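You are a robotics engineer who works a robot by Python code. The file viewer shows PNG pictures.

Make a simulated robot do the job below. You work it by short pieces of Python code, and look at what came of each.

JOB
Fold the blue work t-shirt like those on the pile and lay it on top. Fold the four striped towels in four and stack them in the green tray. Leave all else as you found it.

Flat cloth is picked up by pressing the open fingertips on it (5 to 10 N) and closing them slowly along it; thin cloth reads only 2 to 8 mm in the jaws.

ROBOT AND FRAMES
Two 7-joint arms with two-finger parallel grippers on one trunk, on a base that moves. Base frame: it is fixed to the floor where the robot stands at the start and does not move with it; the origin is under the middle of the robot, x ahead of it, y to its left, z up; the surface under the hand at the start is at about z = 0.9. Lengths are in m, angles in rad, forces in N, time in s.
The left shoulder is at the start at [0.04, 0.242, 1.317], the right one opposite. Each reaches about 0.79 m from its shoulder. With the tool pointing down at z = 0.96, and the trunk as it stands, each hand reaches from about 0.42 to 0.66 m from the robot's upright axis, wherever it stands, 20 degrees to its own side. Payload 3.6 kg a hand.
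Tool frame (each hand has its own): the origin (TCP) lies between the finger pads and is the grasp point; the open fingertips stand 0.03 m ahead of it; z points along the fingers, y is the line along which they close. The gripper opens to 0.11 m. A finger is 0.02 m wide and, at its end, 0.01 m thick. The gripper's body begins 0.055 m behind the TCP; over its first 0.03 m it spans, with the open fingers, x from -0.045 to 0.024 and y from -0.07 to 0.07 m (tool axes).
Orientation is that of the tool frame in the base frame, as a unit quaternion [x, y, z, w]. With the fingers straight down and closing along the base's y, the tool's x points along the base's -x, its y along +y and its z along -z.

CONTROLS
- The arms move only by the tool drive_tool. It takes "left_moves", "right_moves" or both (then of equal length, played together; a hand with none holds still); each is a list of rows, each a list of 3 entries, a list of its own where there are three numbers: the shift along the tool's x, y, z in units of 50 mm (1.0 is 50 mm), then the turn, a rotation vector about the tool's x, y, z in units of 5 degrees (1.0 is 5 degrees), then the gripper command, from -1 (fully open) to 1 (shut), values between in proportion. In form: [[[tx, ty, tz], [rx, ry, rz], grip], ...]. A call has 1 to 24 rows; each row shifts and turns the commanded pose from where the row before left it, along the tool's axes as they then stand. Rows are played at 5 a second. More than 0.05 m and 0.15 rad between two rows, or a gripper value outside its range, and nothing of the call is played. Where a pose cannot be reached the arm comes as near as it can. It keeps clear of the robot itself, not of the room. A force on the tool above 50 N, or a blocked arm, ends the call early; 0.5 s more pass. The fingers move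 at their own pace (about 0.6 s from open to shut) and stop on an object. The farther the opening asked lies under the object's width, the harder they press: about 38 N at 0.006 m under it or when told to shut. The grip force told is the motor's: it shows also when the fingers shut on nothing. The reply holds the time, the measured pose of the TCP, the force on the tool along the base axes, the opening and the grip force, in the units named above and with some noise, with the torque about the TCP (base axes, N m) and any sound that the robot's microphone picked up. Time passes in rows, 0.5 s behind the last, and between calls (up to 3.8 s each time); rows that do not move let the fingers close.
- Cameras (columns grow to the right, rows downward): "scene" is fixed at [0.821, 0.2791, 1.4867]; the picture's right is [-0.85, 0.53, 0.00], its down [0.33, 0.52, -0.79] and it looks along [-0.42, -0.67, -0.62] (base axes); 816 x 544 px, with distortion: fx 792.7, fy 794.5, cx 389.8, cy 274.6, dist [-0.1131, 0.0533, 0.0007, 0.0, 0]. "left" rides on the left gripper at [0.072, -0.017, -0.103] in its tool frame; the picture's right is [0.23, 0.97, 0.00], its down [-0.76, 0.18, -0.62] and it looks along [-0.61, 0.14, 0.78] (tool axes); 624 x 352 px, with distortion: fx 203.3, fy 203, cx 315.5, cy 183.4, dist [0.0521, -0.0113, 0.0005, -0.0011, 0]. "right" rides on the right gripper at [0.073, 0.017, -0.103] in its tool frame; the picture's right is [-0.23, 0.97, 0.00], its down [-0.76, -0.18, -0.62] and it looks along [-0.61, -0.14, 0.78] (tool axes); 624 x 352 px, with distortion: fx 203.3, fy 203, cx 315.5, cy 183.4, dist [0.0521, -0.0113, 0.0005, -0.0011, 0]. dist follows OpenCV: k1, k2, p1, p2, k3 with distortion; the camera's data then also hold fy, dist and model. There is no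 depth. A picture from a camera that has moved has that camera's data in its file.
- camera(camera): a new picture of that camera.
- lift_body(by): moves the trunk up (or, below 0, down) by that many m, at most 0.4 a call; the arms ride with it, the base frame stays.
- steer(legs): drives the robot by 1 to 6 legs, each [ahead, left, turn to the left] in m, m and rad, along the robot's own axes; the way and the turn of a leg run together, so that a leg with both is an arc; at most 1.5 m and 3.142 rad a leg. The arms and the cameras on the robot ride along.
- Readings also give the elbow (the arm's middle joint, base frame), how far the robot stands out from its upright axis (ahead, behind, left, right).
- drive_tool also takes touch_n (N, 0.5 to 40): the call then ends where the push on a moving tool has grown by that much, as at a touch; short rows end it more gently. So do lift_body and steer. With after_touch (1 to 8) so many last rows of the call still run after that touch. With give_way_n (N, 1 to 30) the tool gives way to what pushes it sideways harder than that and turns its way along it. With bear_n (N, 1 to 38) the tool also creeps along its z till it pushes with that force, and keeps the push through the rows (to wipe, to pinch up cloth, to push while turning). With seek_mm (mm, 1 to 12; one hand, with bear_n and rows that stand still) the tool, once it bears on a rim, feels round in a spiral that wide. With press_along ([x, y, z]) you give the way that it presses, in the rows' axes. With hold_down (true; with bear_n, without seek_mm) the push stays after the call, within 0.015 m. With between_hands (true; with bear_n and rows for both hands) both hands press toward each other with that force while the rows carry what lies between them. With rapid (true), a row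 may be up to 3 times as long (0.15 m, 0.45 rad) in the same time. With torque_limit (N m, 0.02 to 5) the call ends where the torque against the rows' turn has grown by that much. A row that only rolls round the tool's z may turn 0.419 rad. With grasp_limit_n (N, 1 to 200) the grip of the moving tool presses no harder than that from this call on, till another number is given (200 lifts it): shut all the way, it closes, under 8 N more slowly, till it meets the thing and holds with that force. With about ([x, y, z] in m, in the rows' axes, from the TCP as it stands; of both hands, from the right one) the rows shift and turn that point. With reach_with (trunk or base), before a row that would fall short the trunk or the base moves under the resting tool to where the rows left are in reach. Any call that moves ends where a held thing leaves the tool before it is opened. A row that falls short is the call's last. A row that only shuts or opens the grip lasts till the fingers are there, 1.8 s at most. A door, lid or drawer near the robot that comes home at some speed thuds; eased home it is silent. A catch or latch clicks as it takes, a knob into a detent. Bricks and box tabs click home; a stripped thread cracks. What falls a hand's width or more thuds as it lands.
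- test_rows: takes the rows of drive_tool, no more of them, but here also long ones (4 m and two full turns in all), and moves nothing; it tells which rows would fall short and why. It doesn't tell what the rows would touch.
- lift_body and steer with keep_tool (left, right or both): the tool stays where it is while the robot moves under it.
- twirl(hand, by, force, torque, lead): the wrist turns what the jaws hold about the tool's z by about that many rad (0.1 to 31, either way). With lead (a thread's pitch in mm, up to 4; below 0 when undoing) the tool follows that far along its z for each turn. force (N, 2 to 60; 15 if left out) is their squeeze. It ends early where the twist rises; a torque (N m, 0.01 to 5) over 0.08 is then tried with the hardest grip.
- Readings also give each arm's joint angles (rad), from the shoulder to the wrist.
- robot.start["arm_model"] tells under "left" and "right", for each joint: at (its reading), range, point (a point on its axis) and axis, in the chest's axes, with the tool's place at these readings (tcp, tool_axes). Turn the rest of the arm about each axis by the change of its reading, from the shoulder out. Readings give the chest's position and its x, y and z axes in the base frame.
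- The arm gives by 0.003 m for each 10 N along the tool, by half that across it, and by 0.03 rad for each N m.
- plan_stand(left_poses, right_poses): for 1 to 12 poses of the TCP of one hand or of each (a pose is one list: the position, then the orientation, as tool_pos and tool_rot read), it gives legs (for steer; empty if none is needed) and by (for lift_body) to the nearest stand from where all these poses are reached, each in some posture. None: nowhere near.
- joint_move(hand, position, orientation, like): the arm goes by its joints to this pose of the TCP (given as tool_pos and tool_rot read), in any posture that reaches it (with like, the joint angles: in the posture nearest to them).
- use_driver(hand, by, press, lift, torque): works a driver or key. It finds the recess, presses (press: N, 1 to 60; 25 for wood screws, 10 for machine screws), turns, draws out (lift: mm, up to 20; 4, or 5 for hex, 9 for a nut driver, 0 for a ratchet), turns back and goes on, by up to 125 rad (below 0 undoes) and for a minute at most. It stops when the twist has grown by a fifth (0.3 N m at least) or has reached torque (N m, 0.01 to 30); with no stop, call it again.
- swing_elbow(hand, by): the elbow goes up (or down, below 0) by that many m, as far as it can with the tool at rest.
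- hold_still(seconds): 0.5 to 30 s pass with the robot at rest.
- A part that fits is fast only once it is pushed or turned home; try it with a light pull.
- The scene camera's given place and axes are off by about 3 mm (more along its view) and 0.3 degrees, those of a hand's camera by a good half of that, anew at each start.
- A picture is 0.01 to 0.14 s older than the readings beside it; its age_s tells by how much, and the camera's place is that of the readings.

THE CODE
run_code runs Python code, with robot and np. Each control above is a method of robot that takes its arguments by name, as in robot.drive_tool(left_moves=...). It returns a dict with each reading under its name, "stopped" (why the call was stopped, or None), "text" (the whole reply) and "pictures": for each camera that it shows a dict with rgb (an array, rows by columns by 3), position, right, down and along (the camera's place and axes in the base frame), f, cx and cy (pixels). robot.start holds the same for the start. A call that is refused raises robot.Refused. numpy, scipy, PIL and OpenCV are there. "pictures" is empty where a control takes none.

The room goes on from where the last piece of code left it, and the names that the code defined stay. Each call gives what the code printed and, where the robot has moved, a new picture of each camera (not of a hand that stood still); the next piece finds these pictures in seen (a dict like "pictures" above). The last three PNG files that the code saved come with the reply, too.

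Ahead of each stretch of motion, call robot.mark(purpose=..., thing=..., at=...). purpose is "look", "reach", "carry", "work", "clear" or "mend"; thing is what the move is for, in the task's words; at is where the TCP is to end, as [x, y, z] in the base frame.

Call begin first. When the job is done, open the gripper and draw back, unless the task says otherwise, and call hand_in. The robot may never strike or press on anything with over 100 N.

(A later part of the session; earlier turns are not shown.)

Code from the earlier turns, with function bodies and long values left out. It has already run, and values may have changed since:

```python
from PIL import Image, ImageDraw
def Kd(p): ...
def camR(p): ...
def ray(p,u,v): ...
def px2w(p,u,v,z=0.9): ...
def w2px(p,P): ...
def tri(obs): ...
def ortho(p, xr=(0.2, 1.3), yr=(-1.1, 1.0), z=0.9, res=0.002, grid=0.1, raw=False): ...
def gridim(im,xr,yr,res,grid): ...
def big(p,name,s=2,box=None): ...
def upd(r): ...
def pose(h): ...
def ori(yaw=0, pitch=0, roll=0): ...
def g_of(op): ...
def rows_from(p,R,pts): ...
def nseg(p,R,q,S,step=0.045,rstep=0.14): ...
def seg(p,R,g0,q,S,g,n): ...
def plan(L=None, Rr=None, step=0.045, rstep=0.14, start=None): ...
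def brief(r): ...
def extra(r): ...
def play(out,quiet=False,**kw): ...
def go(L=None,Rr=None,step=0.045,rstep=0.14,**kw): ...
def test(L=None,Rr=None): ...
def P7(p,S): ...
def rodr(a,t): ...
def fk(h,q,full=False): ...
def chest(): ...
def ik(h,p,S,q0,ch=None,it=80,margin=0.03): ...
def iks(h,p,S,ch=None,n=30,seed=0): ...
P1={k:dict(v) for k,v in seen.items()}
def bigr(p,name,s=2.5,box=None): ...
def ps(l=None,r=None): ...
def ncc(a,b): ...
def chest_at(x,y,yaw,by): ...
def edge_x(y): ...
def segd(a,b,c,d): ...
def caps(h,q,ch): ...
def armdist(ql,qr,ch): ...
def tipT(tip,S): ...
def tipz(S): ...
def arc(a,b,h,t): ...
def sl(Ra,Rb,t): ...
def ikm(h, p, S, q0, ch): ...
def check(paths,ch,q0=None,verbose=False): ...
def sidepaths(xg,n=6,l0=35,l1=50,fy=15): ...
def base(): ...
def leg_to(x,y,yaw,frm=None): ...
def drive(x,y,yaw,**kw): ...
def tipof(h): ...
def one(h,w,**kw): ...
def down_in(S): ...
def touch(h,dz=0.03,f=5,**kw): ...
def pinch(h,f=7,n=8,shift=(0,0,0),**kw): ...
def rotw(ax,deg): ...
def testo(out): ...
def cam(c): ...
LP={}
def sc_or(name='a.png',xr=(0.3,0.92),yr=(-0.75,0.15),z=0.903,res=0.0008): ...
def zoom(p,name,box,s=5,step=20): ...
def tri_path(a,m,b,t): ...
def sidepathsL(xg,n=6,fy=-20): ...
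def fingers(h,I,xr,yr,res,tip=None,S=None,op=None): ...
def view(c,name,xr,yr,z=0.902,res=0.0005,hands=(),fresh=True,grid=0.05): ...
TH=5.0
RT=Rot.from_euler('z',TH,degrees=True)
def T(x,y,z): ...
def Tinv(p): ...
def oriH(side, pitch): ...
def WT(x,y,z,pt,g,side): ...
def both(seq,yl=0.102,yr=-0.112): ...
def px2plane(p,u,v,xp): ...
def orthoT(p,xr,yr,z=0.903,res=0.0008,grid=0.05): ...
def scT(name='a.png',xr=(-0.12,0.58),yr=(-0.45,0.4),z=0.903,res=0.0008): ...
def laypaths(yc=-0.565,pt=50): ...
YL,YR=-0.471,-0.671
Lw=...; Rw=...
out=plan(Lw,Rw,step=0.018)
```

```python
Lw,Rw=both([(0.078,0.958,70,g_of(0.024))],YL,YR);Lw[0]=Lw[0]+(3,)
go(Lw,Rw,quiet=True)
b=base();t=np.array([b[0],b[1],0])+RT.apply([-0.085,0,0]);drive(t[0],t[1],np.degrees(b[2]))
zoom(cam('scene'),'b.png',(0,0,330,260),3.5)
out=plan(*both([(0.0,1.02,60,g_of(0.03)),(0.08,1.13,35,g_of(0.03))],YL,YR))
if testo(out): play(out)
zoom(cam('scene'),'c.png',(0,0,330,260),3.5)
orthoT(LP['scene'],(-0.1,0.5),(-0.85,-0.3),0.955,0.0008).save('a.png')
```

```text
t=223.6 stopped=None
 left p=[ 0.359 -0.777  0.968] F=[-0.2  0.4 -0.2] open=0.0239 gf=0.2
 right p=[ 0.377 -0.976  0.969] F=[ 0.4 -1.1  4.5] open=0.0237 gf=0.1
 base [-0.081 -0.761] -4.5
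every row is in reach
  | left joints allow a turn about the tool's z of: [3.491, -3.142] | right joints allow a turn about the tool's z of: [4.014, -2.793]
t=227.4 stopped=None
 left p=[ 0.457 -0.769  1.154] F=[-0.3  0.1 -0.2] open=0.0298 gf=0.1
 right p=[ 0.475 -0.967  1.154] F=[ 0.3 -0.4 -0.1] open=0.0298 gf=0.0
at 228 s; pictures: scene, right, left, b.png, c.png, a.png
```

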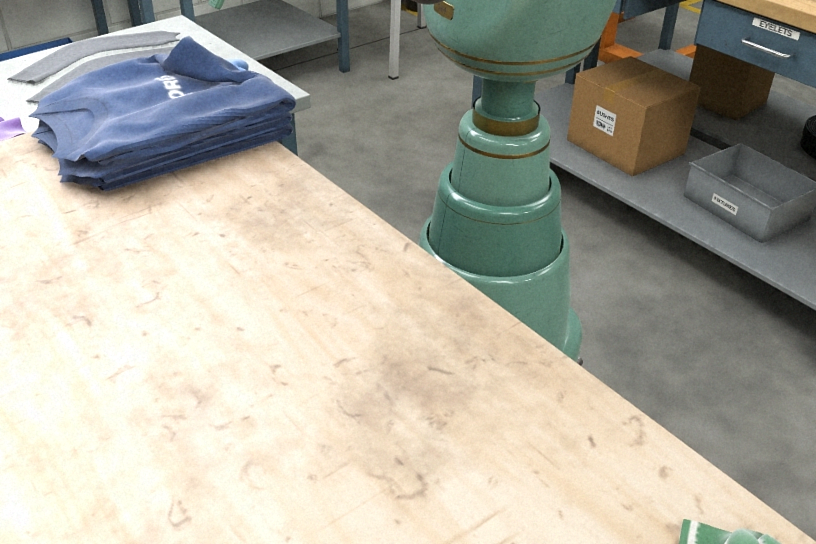

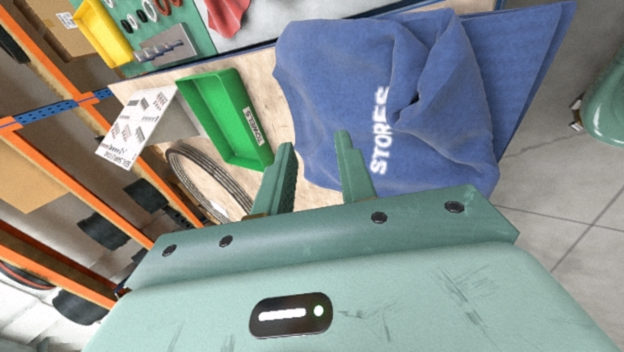

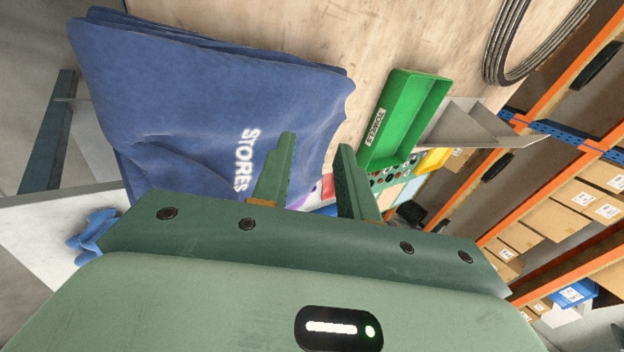

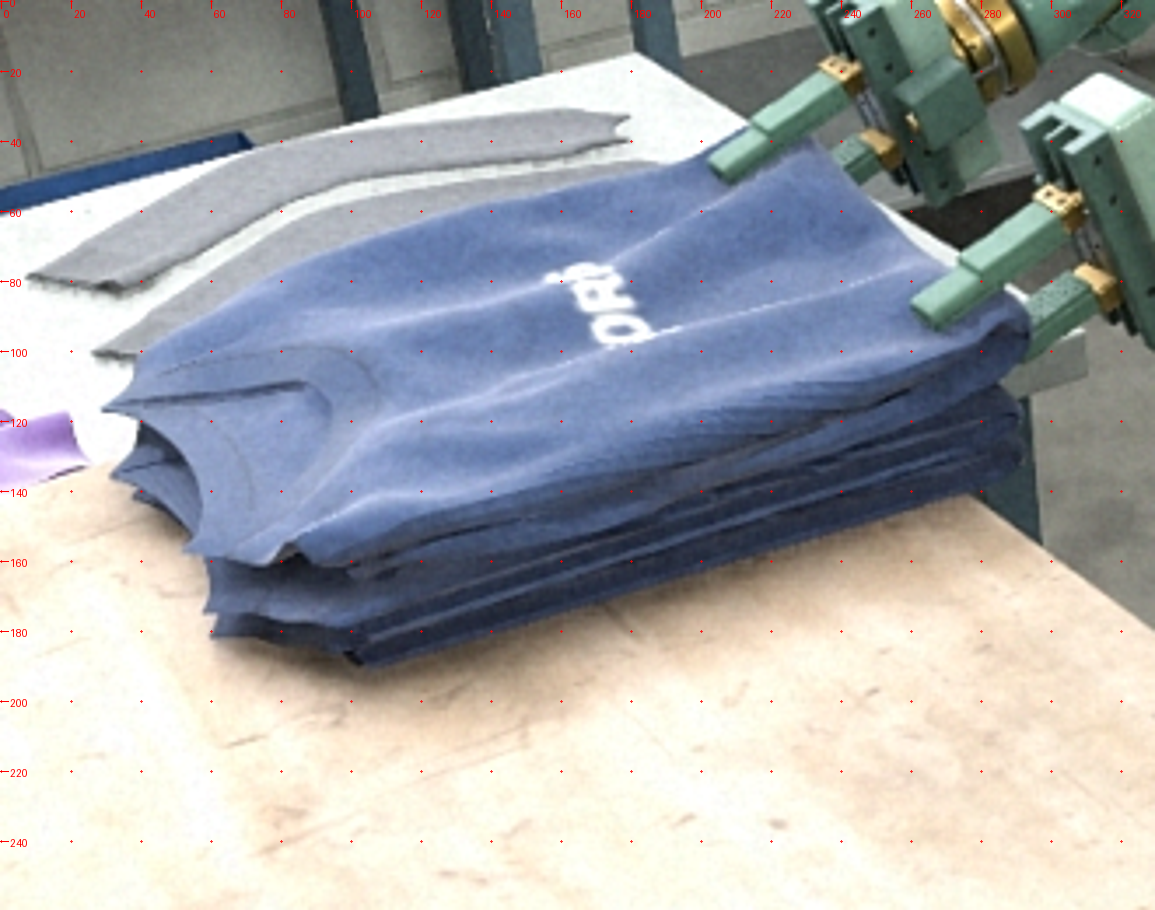

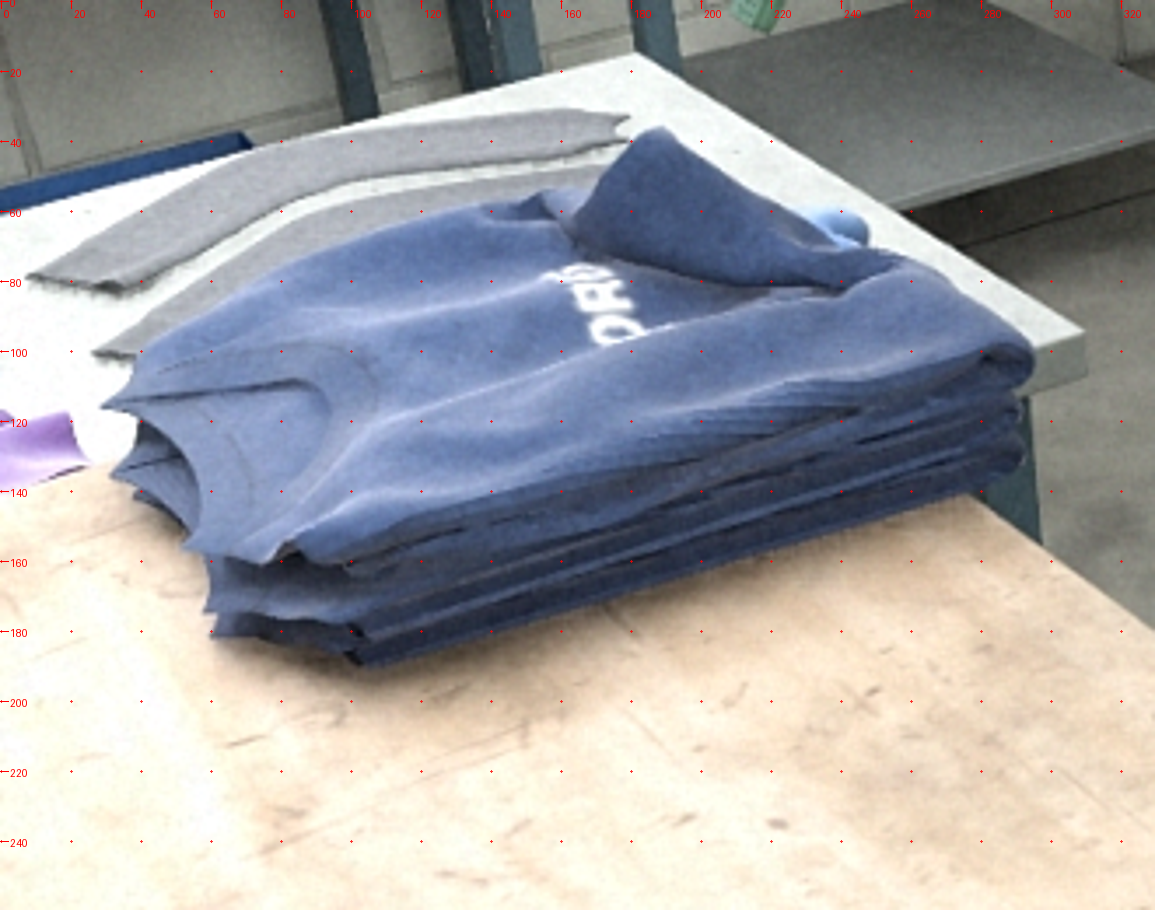

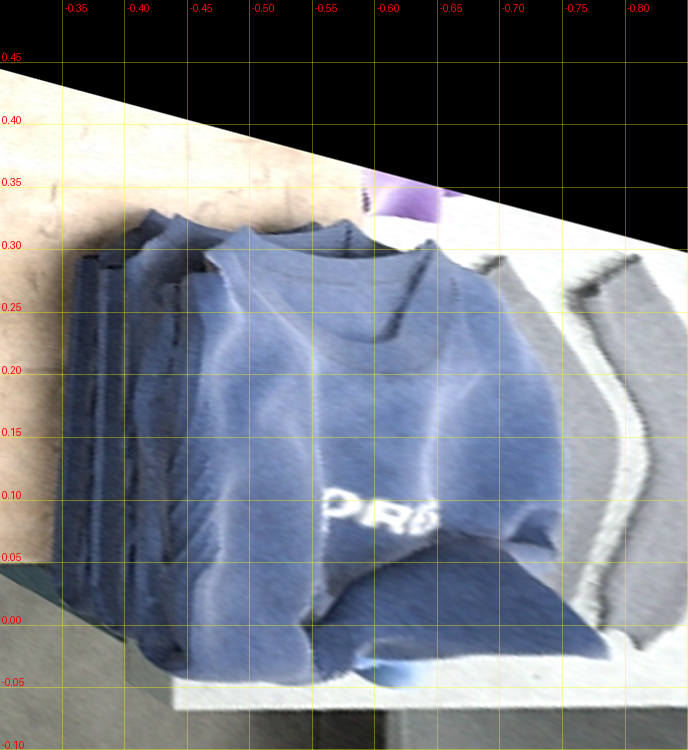

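```python
L_=cam('left');R_=cam('right');S_=cam('scene')
zoom(R_,'a.png',(250,0,600,210),3.5);zoom(L_,'b.png',(50,0,380,220),3.5)
orthoT(R_,(-0.15,0.5),(-0.85,-0.3),0.935,0.0008).save('c.png')
```

```text
at 228 s; pictures: a.png, b.png, c.png
```

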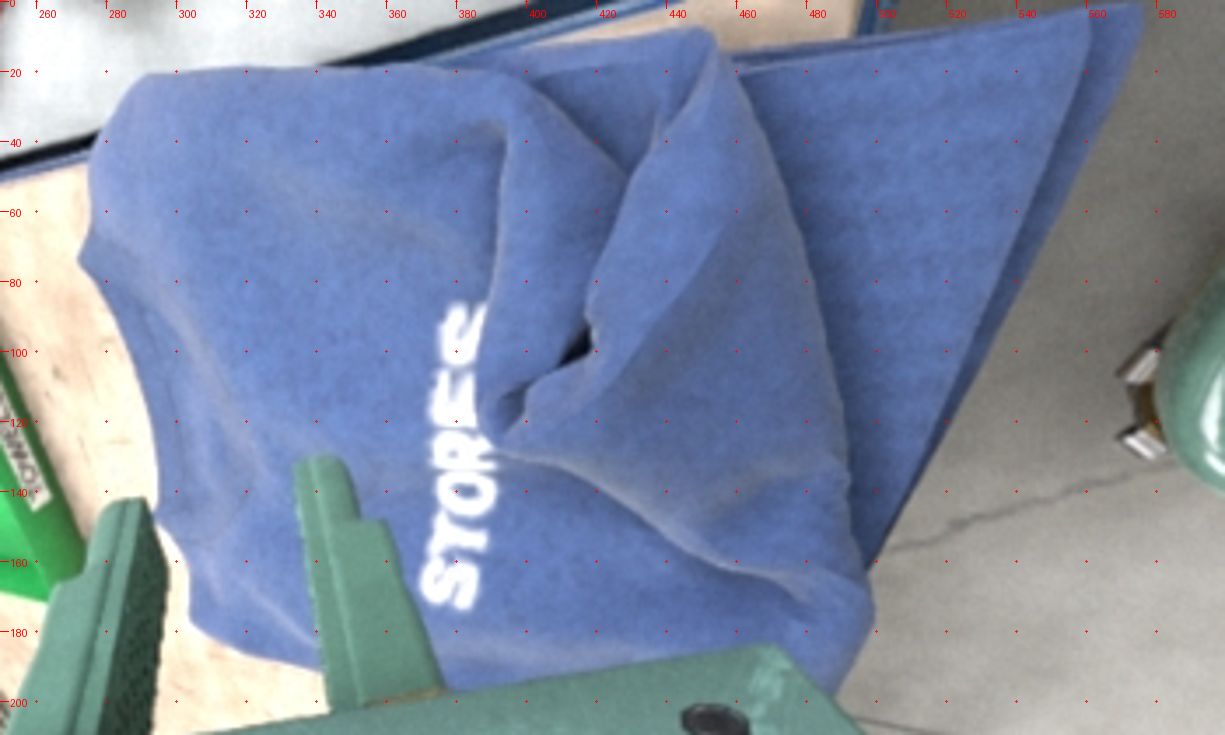

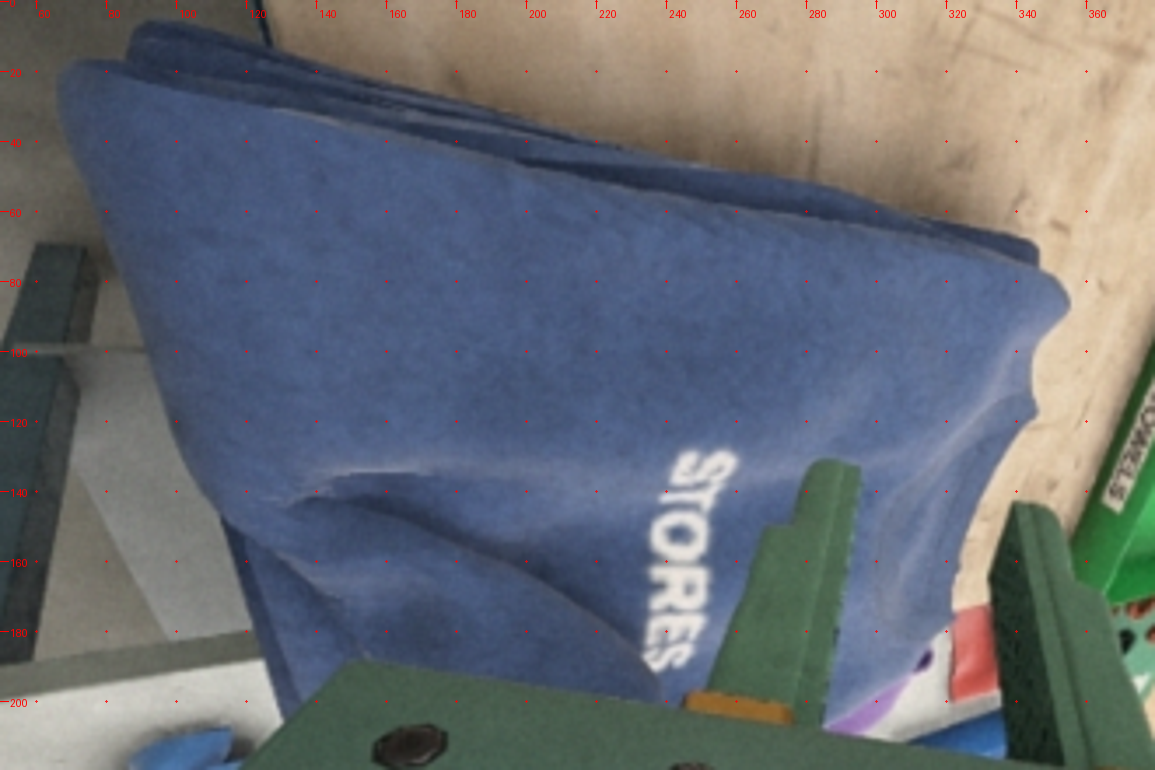

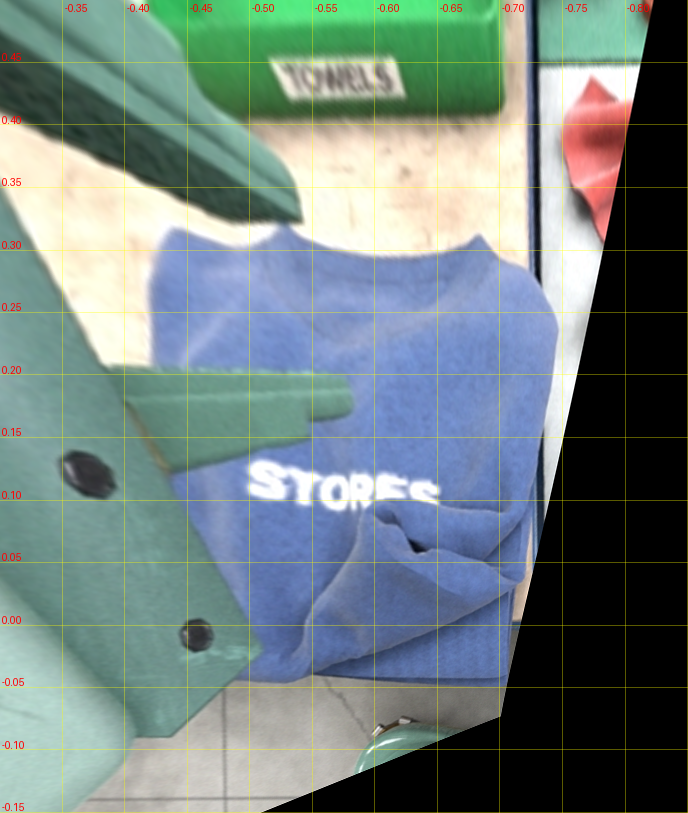

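```python
def triT(*a):
    X,e=tri(a);print(Tinv(X),np.round(e,1));return X
triT((R_,392,126),(L_,237,197),(S_,164,70))
triT((R_,450,10),(S_,187,37))
triT((R_,378,172),(L_,251,129))
triT((R_,273,73),(S_,30,116))
triT((R_,295,151),(L_,345,117),(S_,53,156))
triT((R_,483,169),(L_,130,141),(S_,238,82))
triT((R_,393,35),(S_,152,56))
triT((L_,68,22),(S_,293,101))
triT((L_,353,85),(S_,78,159))
```

```text
[ 0.078 -0.629  0.984] [8.6 9.2 9.7]
[ 0.018 -0.716  0.985] [16.1  7.2]
[ 0.098 -0.534  0.975] [1.  1.2]
[ 0.301 -0.684  0.938] [1.5 1.8]
[ 0.309 -0.529  0.942] [2.4 3.3 3.2]
[-0.021 -0.555  0.952] [ 6.1 11.5  9.7]
[ 0.078 -0.71   0.968] [2.4 1.5]
[-0.042 -0.449  0.947] [1.9 0.6]
[ 0.291 -0.472  0.951] [0.  0.1]
at 228 s; pictures: none, as the robot has not moved
```

```python
def oT(yaw=0,pitch=0,roll=0): return RT*ori(yaw,pitch,roll)
def wp(x,y,z,S,g=None,n=None):
    w=(tipT(T(x,y,z),S),S,g);return w+(n,) if n else w
robot.mark(purpose='mend',thing='turned-up corner of the folded blue t-shirt',at=list(T(-0.07,-0.69,0.99)))
S=oT(20,15)
out=plan([wp(0.05,-0.33,1.12,oT(-40,30)),wp(0.05,-0.33,1.12,oT(-40,30))],[wp(0.11,-0.615,1.04,S,g_of(0.025)),wp(0.105,-0.615,0.98,S)])
if testo(out): play(out)
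zoom(cam('scene'),'a.png',(0,0,330,260),3.5)
```

```text
every row is in reach
  | left joints allow a turn about the tool's z of: [4.014, -1.92] | right joints allow a turn about the tool's z of: [2.269, -3.665]
t=231.3 stopped=None
 left p=[ 0.42  -0.62   1.146] F=[ 0.   0.1 -0.3] open=0.0298 gf=0.0
 right p=[ 0.504 -0.912  1.009] F=[ 0.1 -0.2  0.2] open=0.0267 gf=0.0
at 231 s; pictures: scene, right, left, a.png
```

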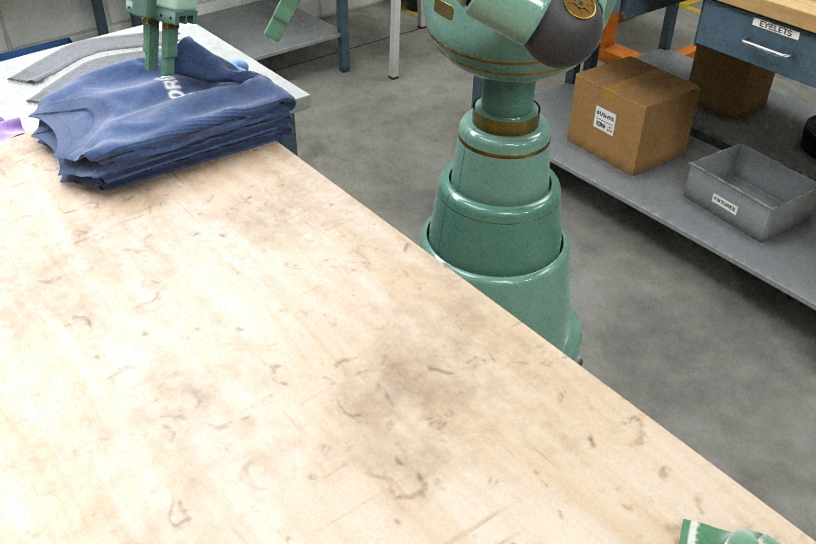

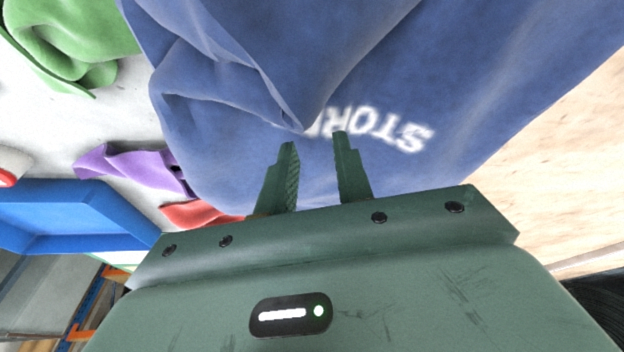

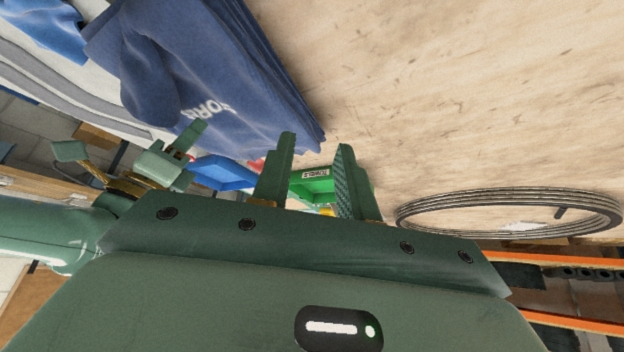

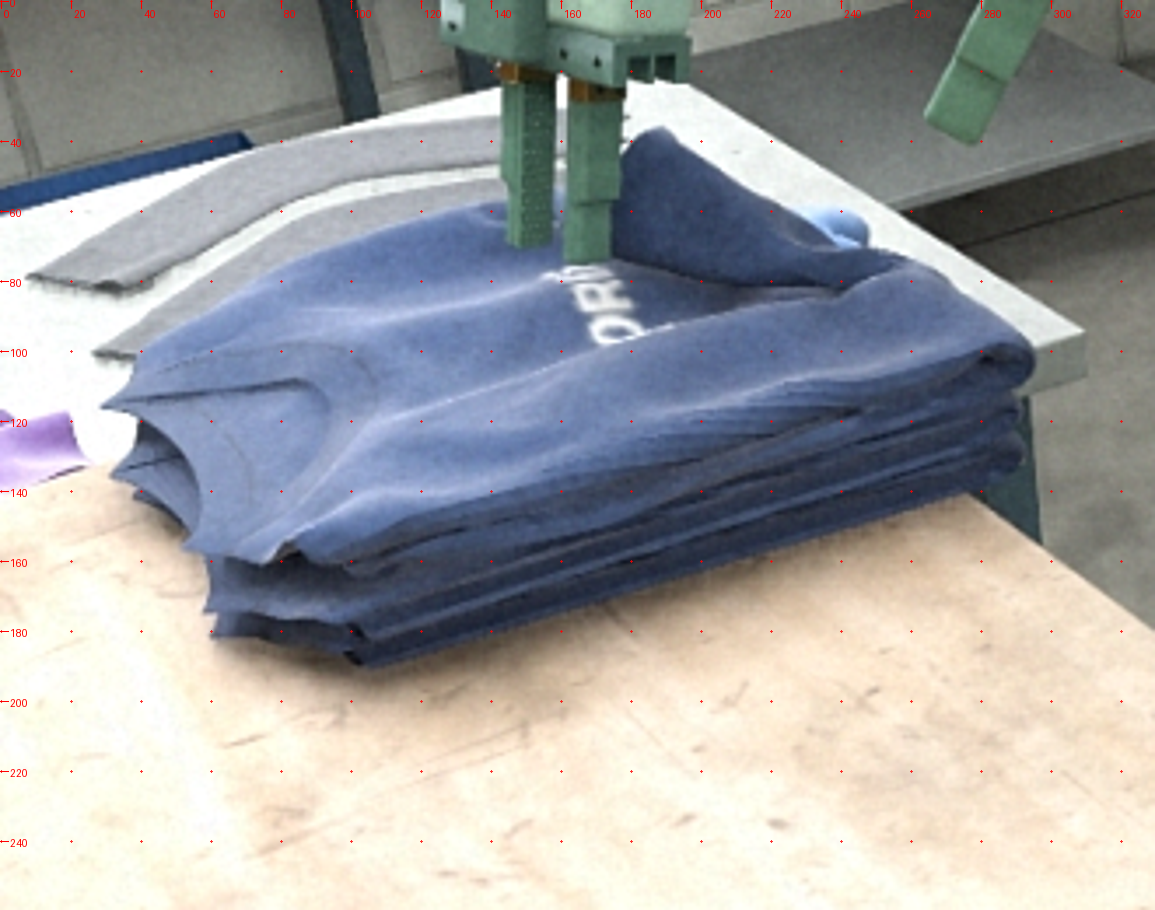

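```python
R2=cam('right');L2=cam('left')
triT((R_,392,126),(R2,304,132))
triT((R_,393,35),(R2,165,97))
triT((R_,450,10),(R2,160,25))
triT((R_,378,172),(R2,428,138))
triT((R_,387,139),(R2,345,120))
zoom(R2,'a.png',(100,0,460,210),3.3);zoom(L2,'b.png',(60,0,300,180),5)
```

```text
[ 0.068 -0.628  1.004] [0.8 1.7]
[ 0.081 -0.71   0.966] [0. 0.]
[ 0.046 -0.714  0.935] [12.  23.1]
[ 0.109 -0.513  0.951] [0.5 1.2]
[ 0.082 -0.597  0.975] [1.8 3.5]
at 231 s; pictures: a.png, b.png
```

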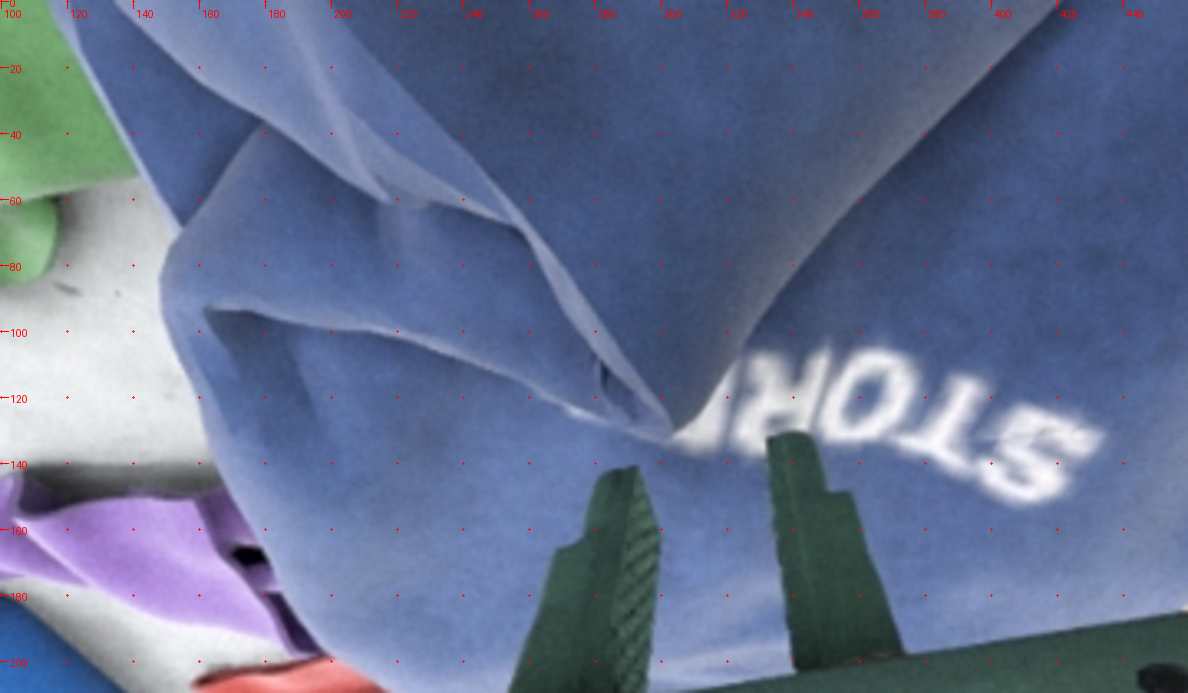

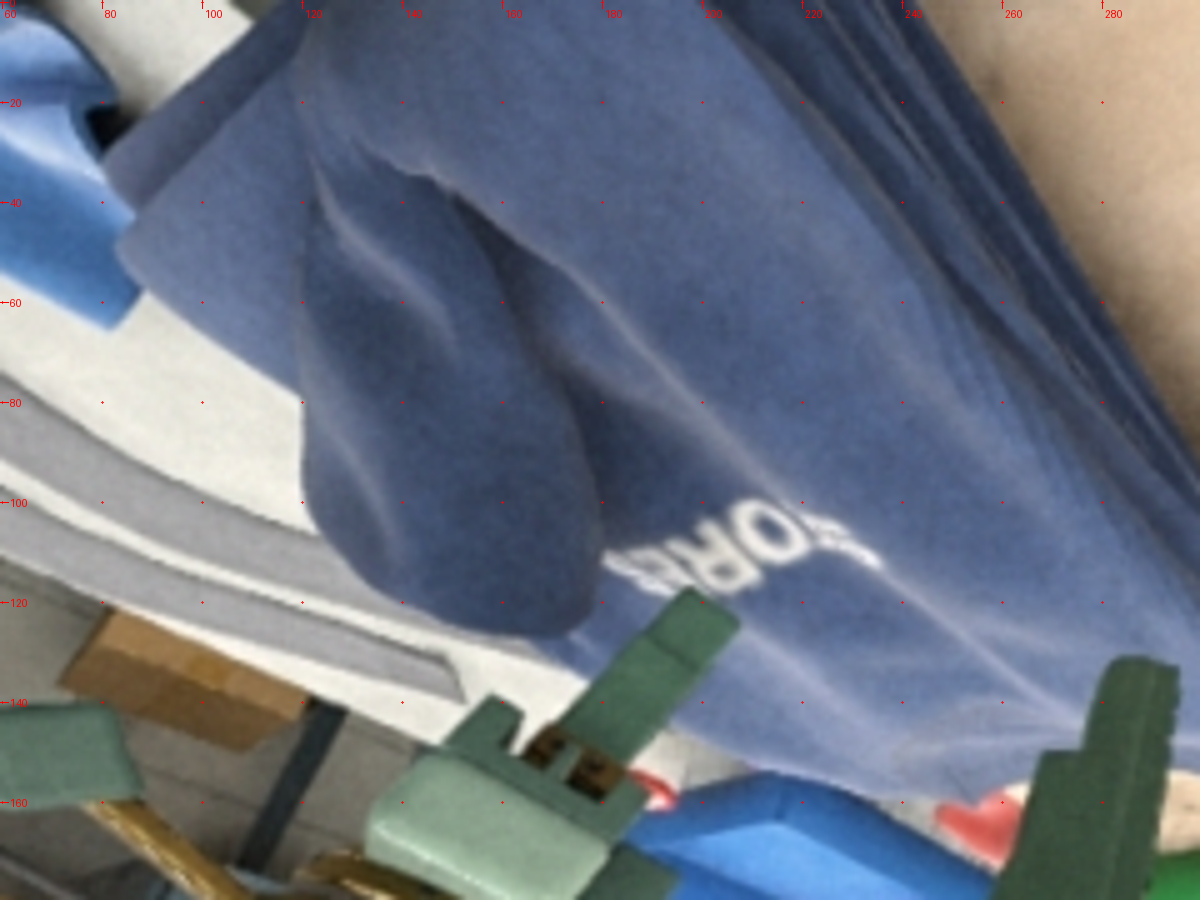

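```python
out=plan(Rr=[wp(0.085,-0.628,0.984,S,g_of(0.012)),wp(0.03,-0.66,0.988,S),wp(-0.025,-0.69,0.978,S),wp(-0.075,-0.705,0.968,S)],step=0.016)
if testo(out): play(out)
zoom(cam('scene'),'a.png',(0,0,330,260),3.5)
```

```text
every row is in reach
  | right joints allow a turn about the tool's z of: [1.92, -4.014]
t=234.5 stopped=None
 left p=[ 0.419 -0.62   1.147] F=[ 0.   0.  -0.3] open=0.0298 gf=0.0
 right p=[ 0.332 -1.016  0.997] F=[ 0.2 -0.1  0.3] open=0.0118 gf=0.1
at 235 s; pictures: scene, right, a.png
```

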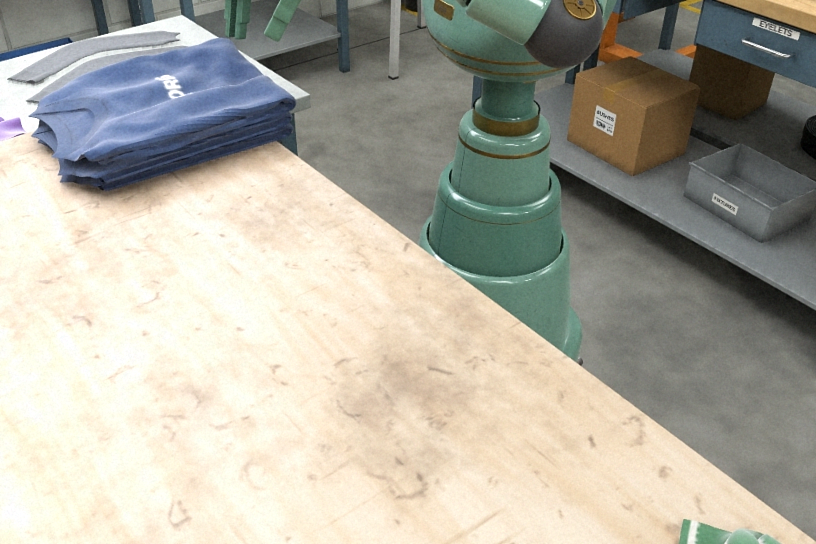

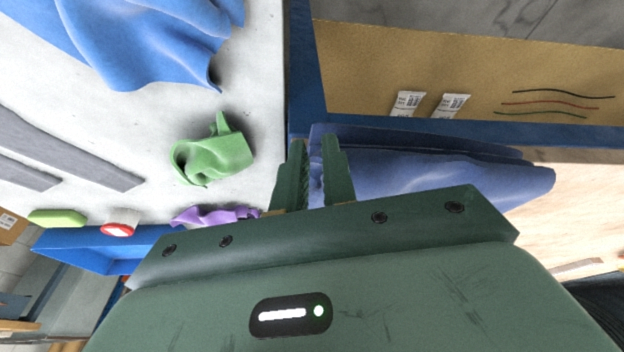

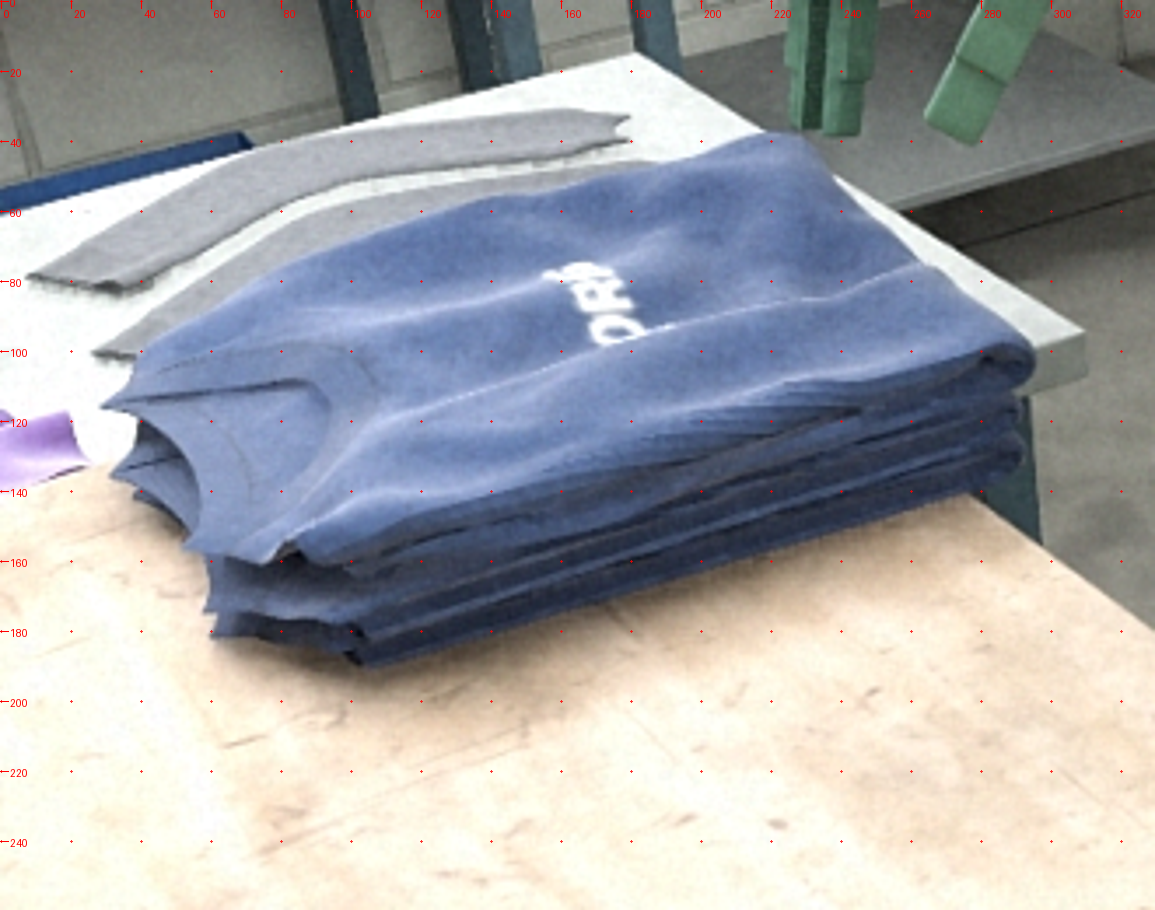

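```python
robot.mark(purpose='mend',thing='pile of shirts, back to its place',at=list(T(0.0,-0.575,0.925)))
S=oT(1.5,62)
out=plan(Rr=[wp(-0.09,-0.62,0.96,oT(5,45),g_of(0.08)),wp(-0.075,-0.575,0.9125,S,g_of(0.105))])
if testo(out):
    play(out)
    out=plan(Rr=[wp(-0.02,-0.575,0.9125,S)],step=0.01)
    play(out,touch_n=8)
zoom(cam('scene'),'a.png',(0,0,330,260),3.5)
```

```text
every row is in reach
  | right joints allow a turn about the tool's z of: [2.618, -5.934]
t=236.9 stopped=None
 left p=[ 0.419 -0.62   1.147] F=[-0.1  0.1 -0.3] open=0.0298 gf=0.0
 right p=[ 0.303 -0.887  0.926] F=[ 0.4 -0.6  0. ] open=0.1047 gf=0.1
  | right joints allow a turn about the tool's z of: [2.443, -5.934]
t=239.4 stopped=None
 left p=[ 0.42  -0.62   1.146] F=[-0.1 -0.1 -0.4] open=0.0298 gf=0.1
 right p=[ 0.356 -0.883  0.928] F=[-1.3 -1.2 -0.5] open=0.1049 gf=0.1
at 239 s; pictures: scene, right, a.png
```

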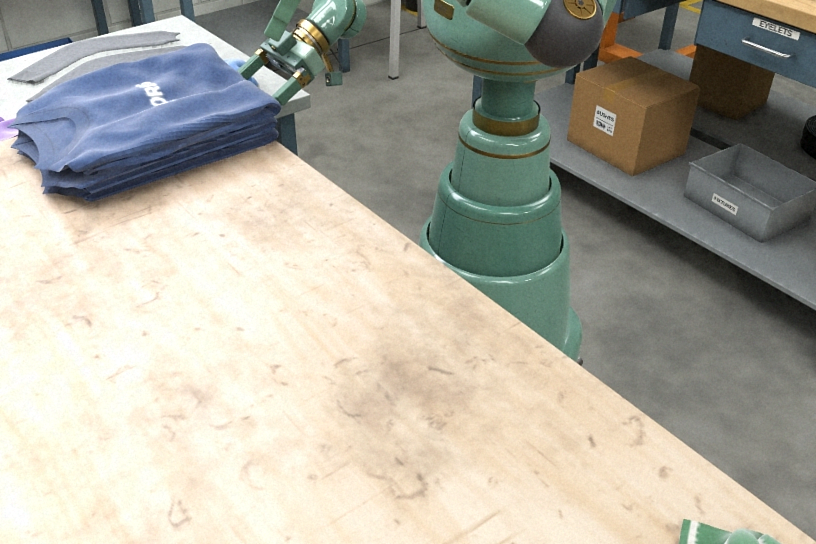

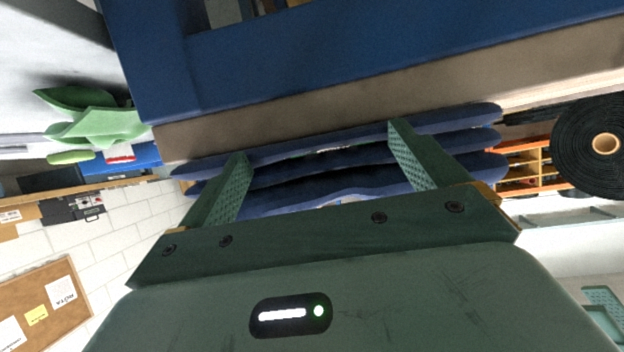

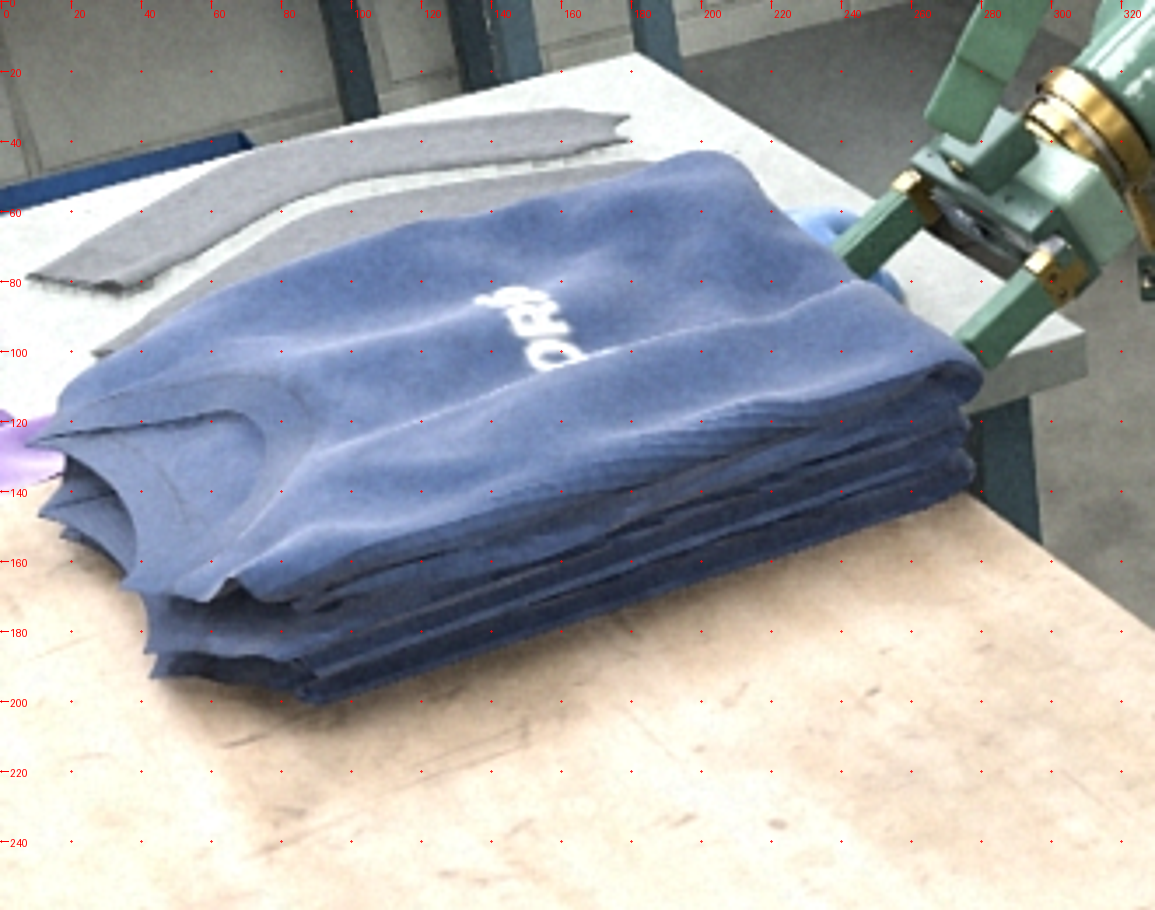

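```python
play(plan(Rr=[wp(0.025,-0.573,0.913,S)],step=0.01),touch_n=8)
robot.mark(purpose='clear',thing='pile of shirts',at=list(T(0.0,-0.6,1.1)))
out=plan(Rr=[wp(-0.035,-0.575,0.935,oT(1.5,55)),wp(-0.02,-0.59,1.03,oT(5,35),g_of(0.05)),wp(0.06,-0.60,1.13,oT(8,12))])
if testo(out): play(out)
zoom(cam('scene'),'a.png',(0,0,330,260),3.5)
a=np.array(zoom(P1['scene'],None,(0,0,330,260),3.5)).astype(float);b=np.array(Image.open('a.png')).astype(float)
Image.fromarray(((a+b)/2).astype(np.uint8)).save('b.png')
orthoT(cam('right'),(-0.1,0.5),(-0.85,-0.3),0.955,0.0008).save('c.png')
```

```text
| right joints allow a turn about the tool's z of: [2.443, -5.76]
t=241.6 stopped=None
 left p=[ 0.419 -0.62   1.147] F=[ 0.   0.  -0.5] open=0.0298 gf=0.2
 right p=[ 0.401 -0.876  0.928] F=[-2.7 -1.3  1.7] open=0.1049 gf=0.2
every row is in reach
  | right joints allow a turn about the tool's z of: [1.745, -4.538]
t=244.1 stopped=None
 left p=[ 0.419 -0.621  1.147] F=[-0.1 -0.1 -0.2] open=0.0298 gf=0.1
 right p=[ 0.459 -0.899  1.159] F=[ 0.  -0.2  0.4] open=0.0500 gf=0.0
at 244 s; pictures: scene, right, a.png, b.png, c.png
```

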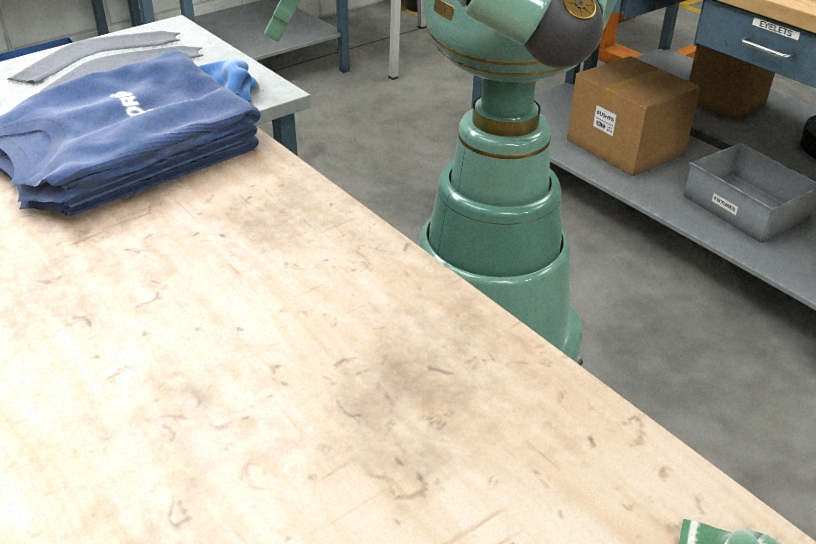

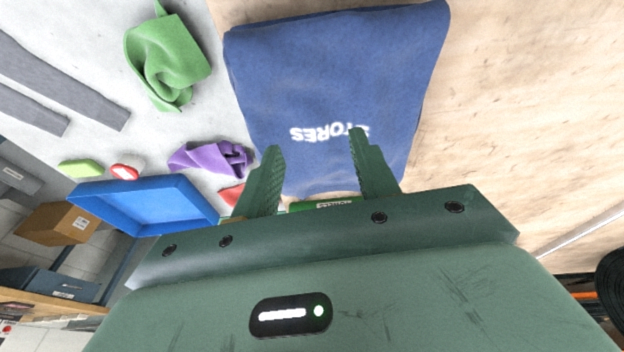

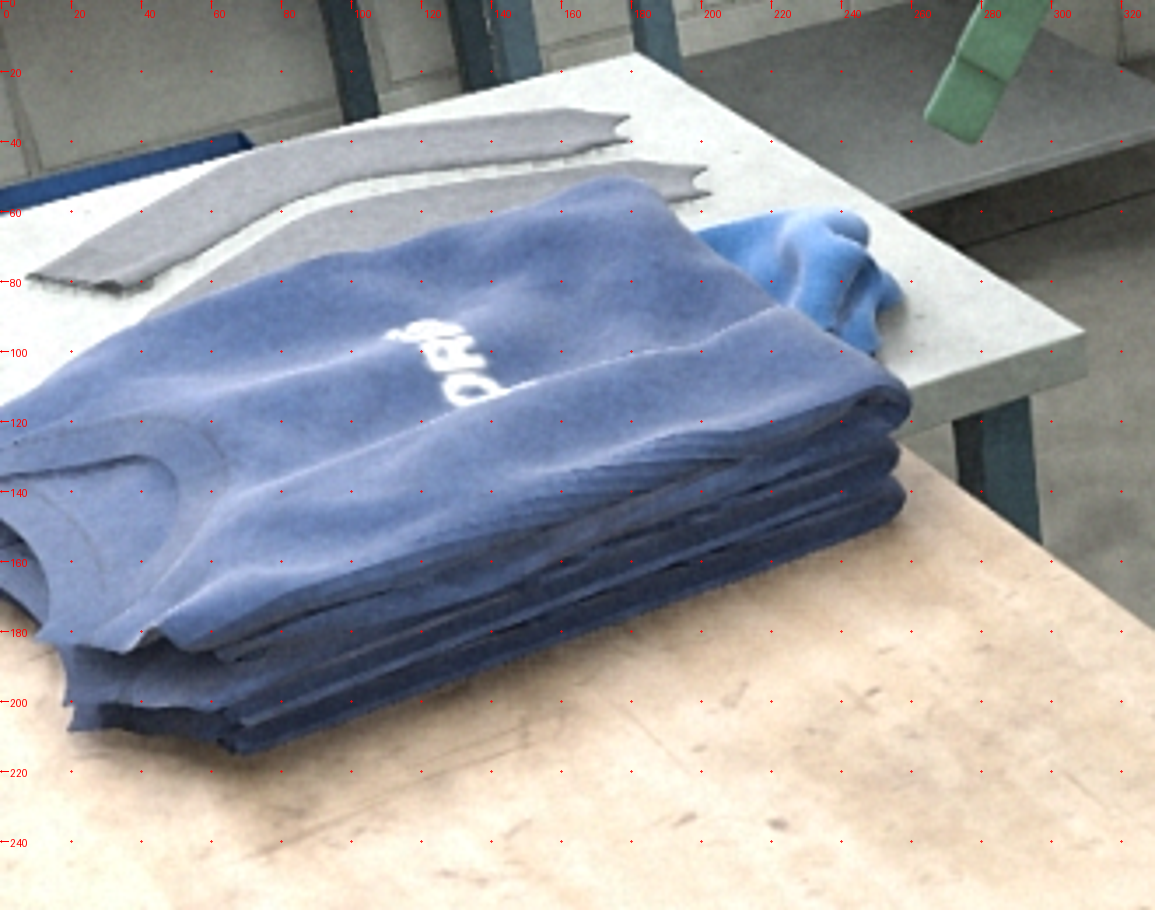

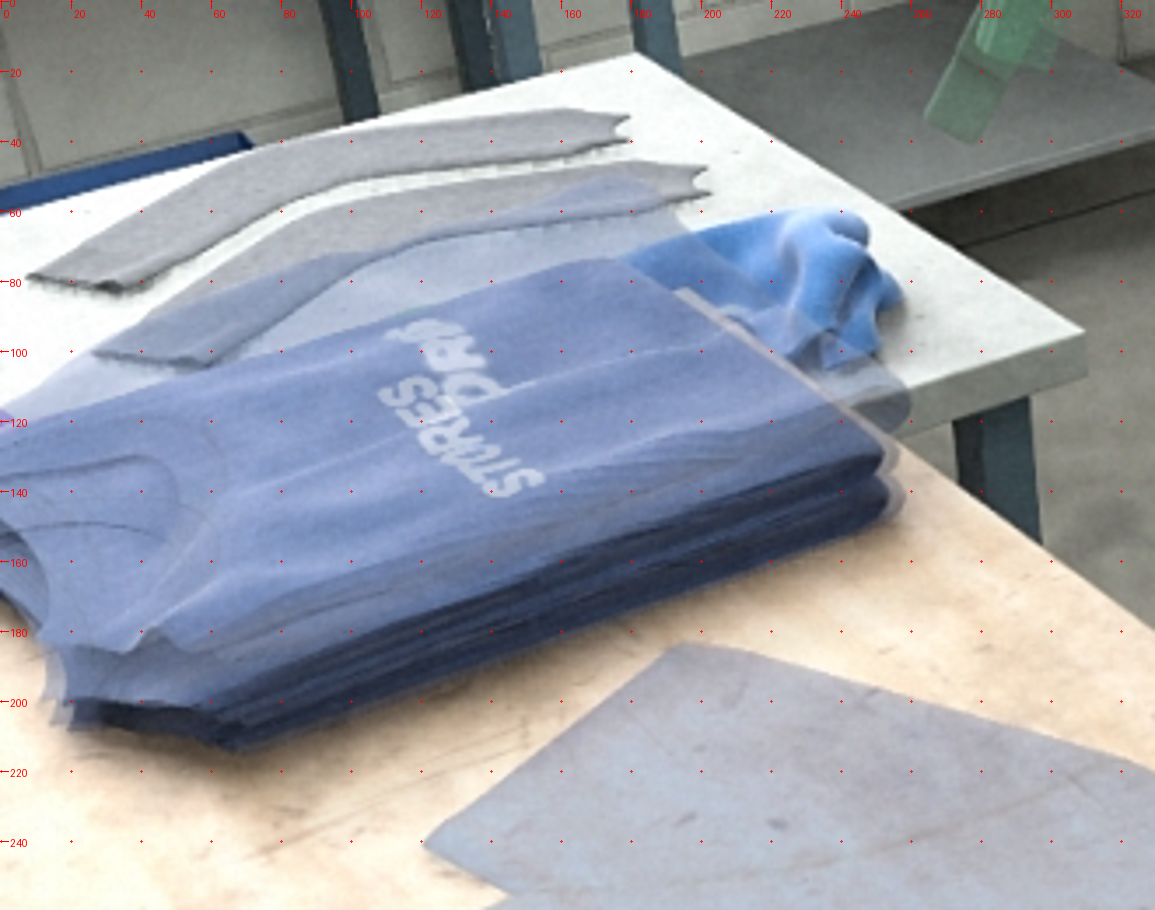

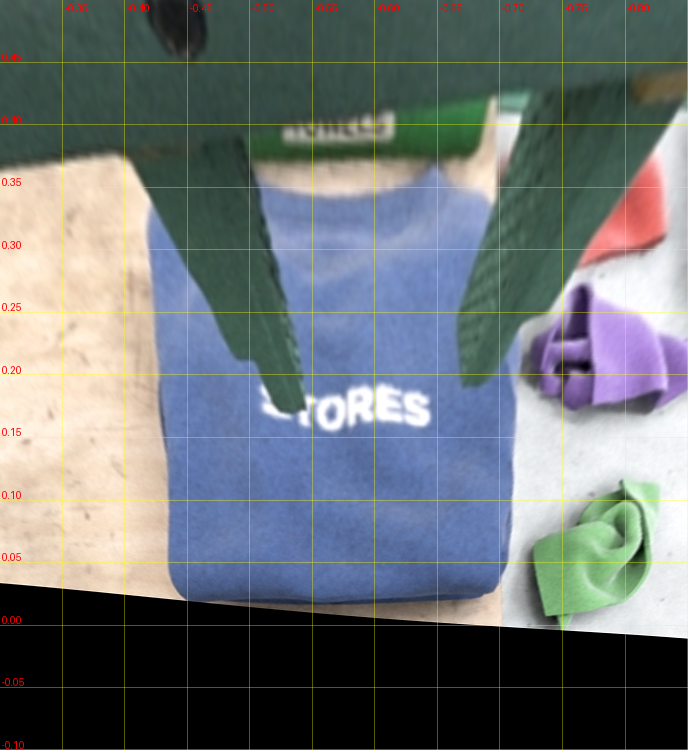

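```python
robot.mark(purpose='reach',thing='striped towels',at=list(T(0.12,0.5,1.15)))
b=T(-0.38,0.36,0);drive(b[0],b[1],TH)
print(Tinv(tipof('left')),Tinv(tipof('right')))
out=plan([wp(0.13,0.60,1.13,oT(0,0),g_of(0.0))],[wp(0.22,0.38,1.13,oT(10,15),g_of(0.0))])
if testo(out): play(out)
orthoT(cam('left'),(-0.05,0.45),(0.25,0.95),0.915,0.0006).save('a.png')
orthoT(cam('right'),(0.1,0.7),(0.2,0.9),0.915,0.0006).save('b.png')
```

```text
t=249.1 stopped=None
 left p=[0.403 0.24  1.146] F=[-0.2 -0.1 -0.2] open=0.0298 gf=0.1
 right p=[ 0.494 -0.026  1.159] F=[ 0.1 -0.1  0. ] open=0.0500 gf=0.0
 base [-0.062  0.012] 6.1
[0.11  0.532 1.12 ] [0.171 0.268 1.129]
every row is in reach
  | left joints allow a turn about the tool's z of: [4.887, -2.094] | right joints allow a turn about the tool's z of: [1.571, -4.189]
t=250.7 stopped=None
 left p=[0.43  0.305 1.161] F=[-0.4 -0.3 -0.3] open=0.0000 gf=29.4
 right p=[0.531 0.091 1.159] F=[0.2 0.  0.2] open=0.0000 gf=29.3
at 251 s; pictures: scene, right, left, a.png, b.png
```

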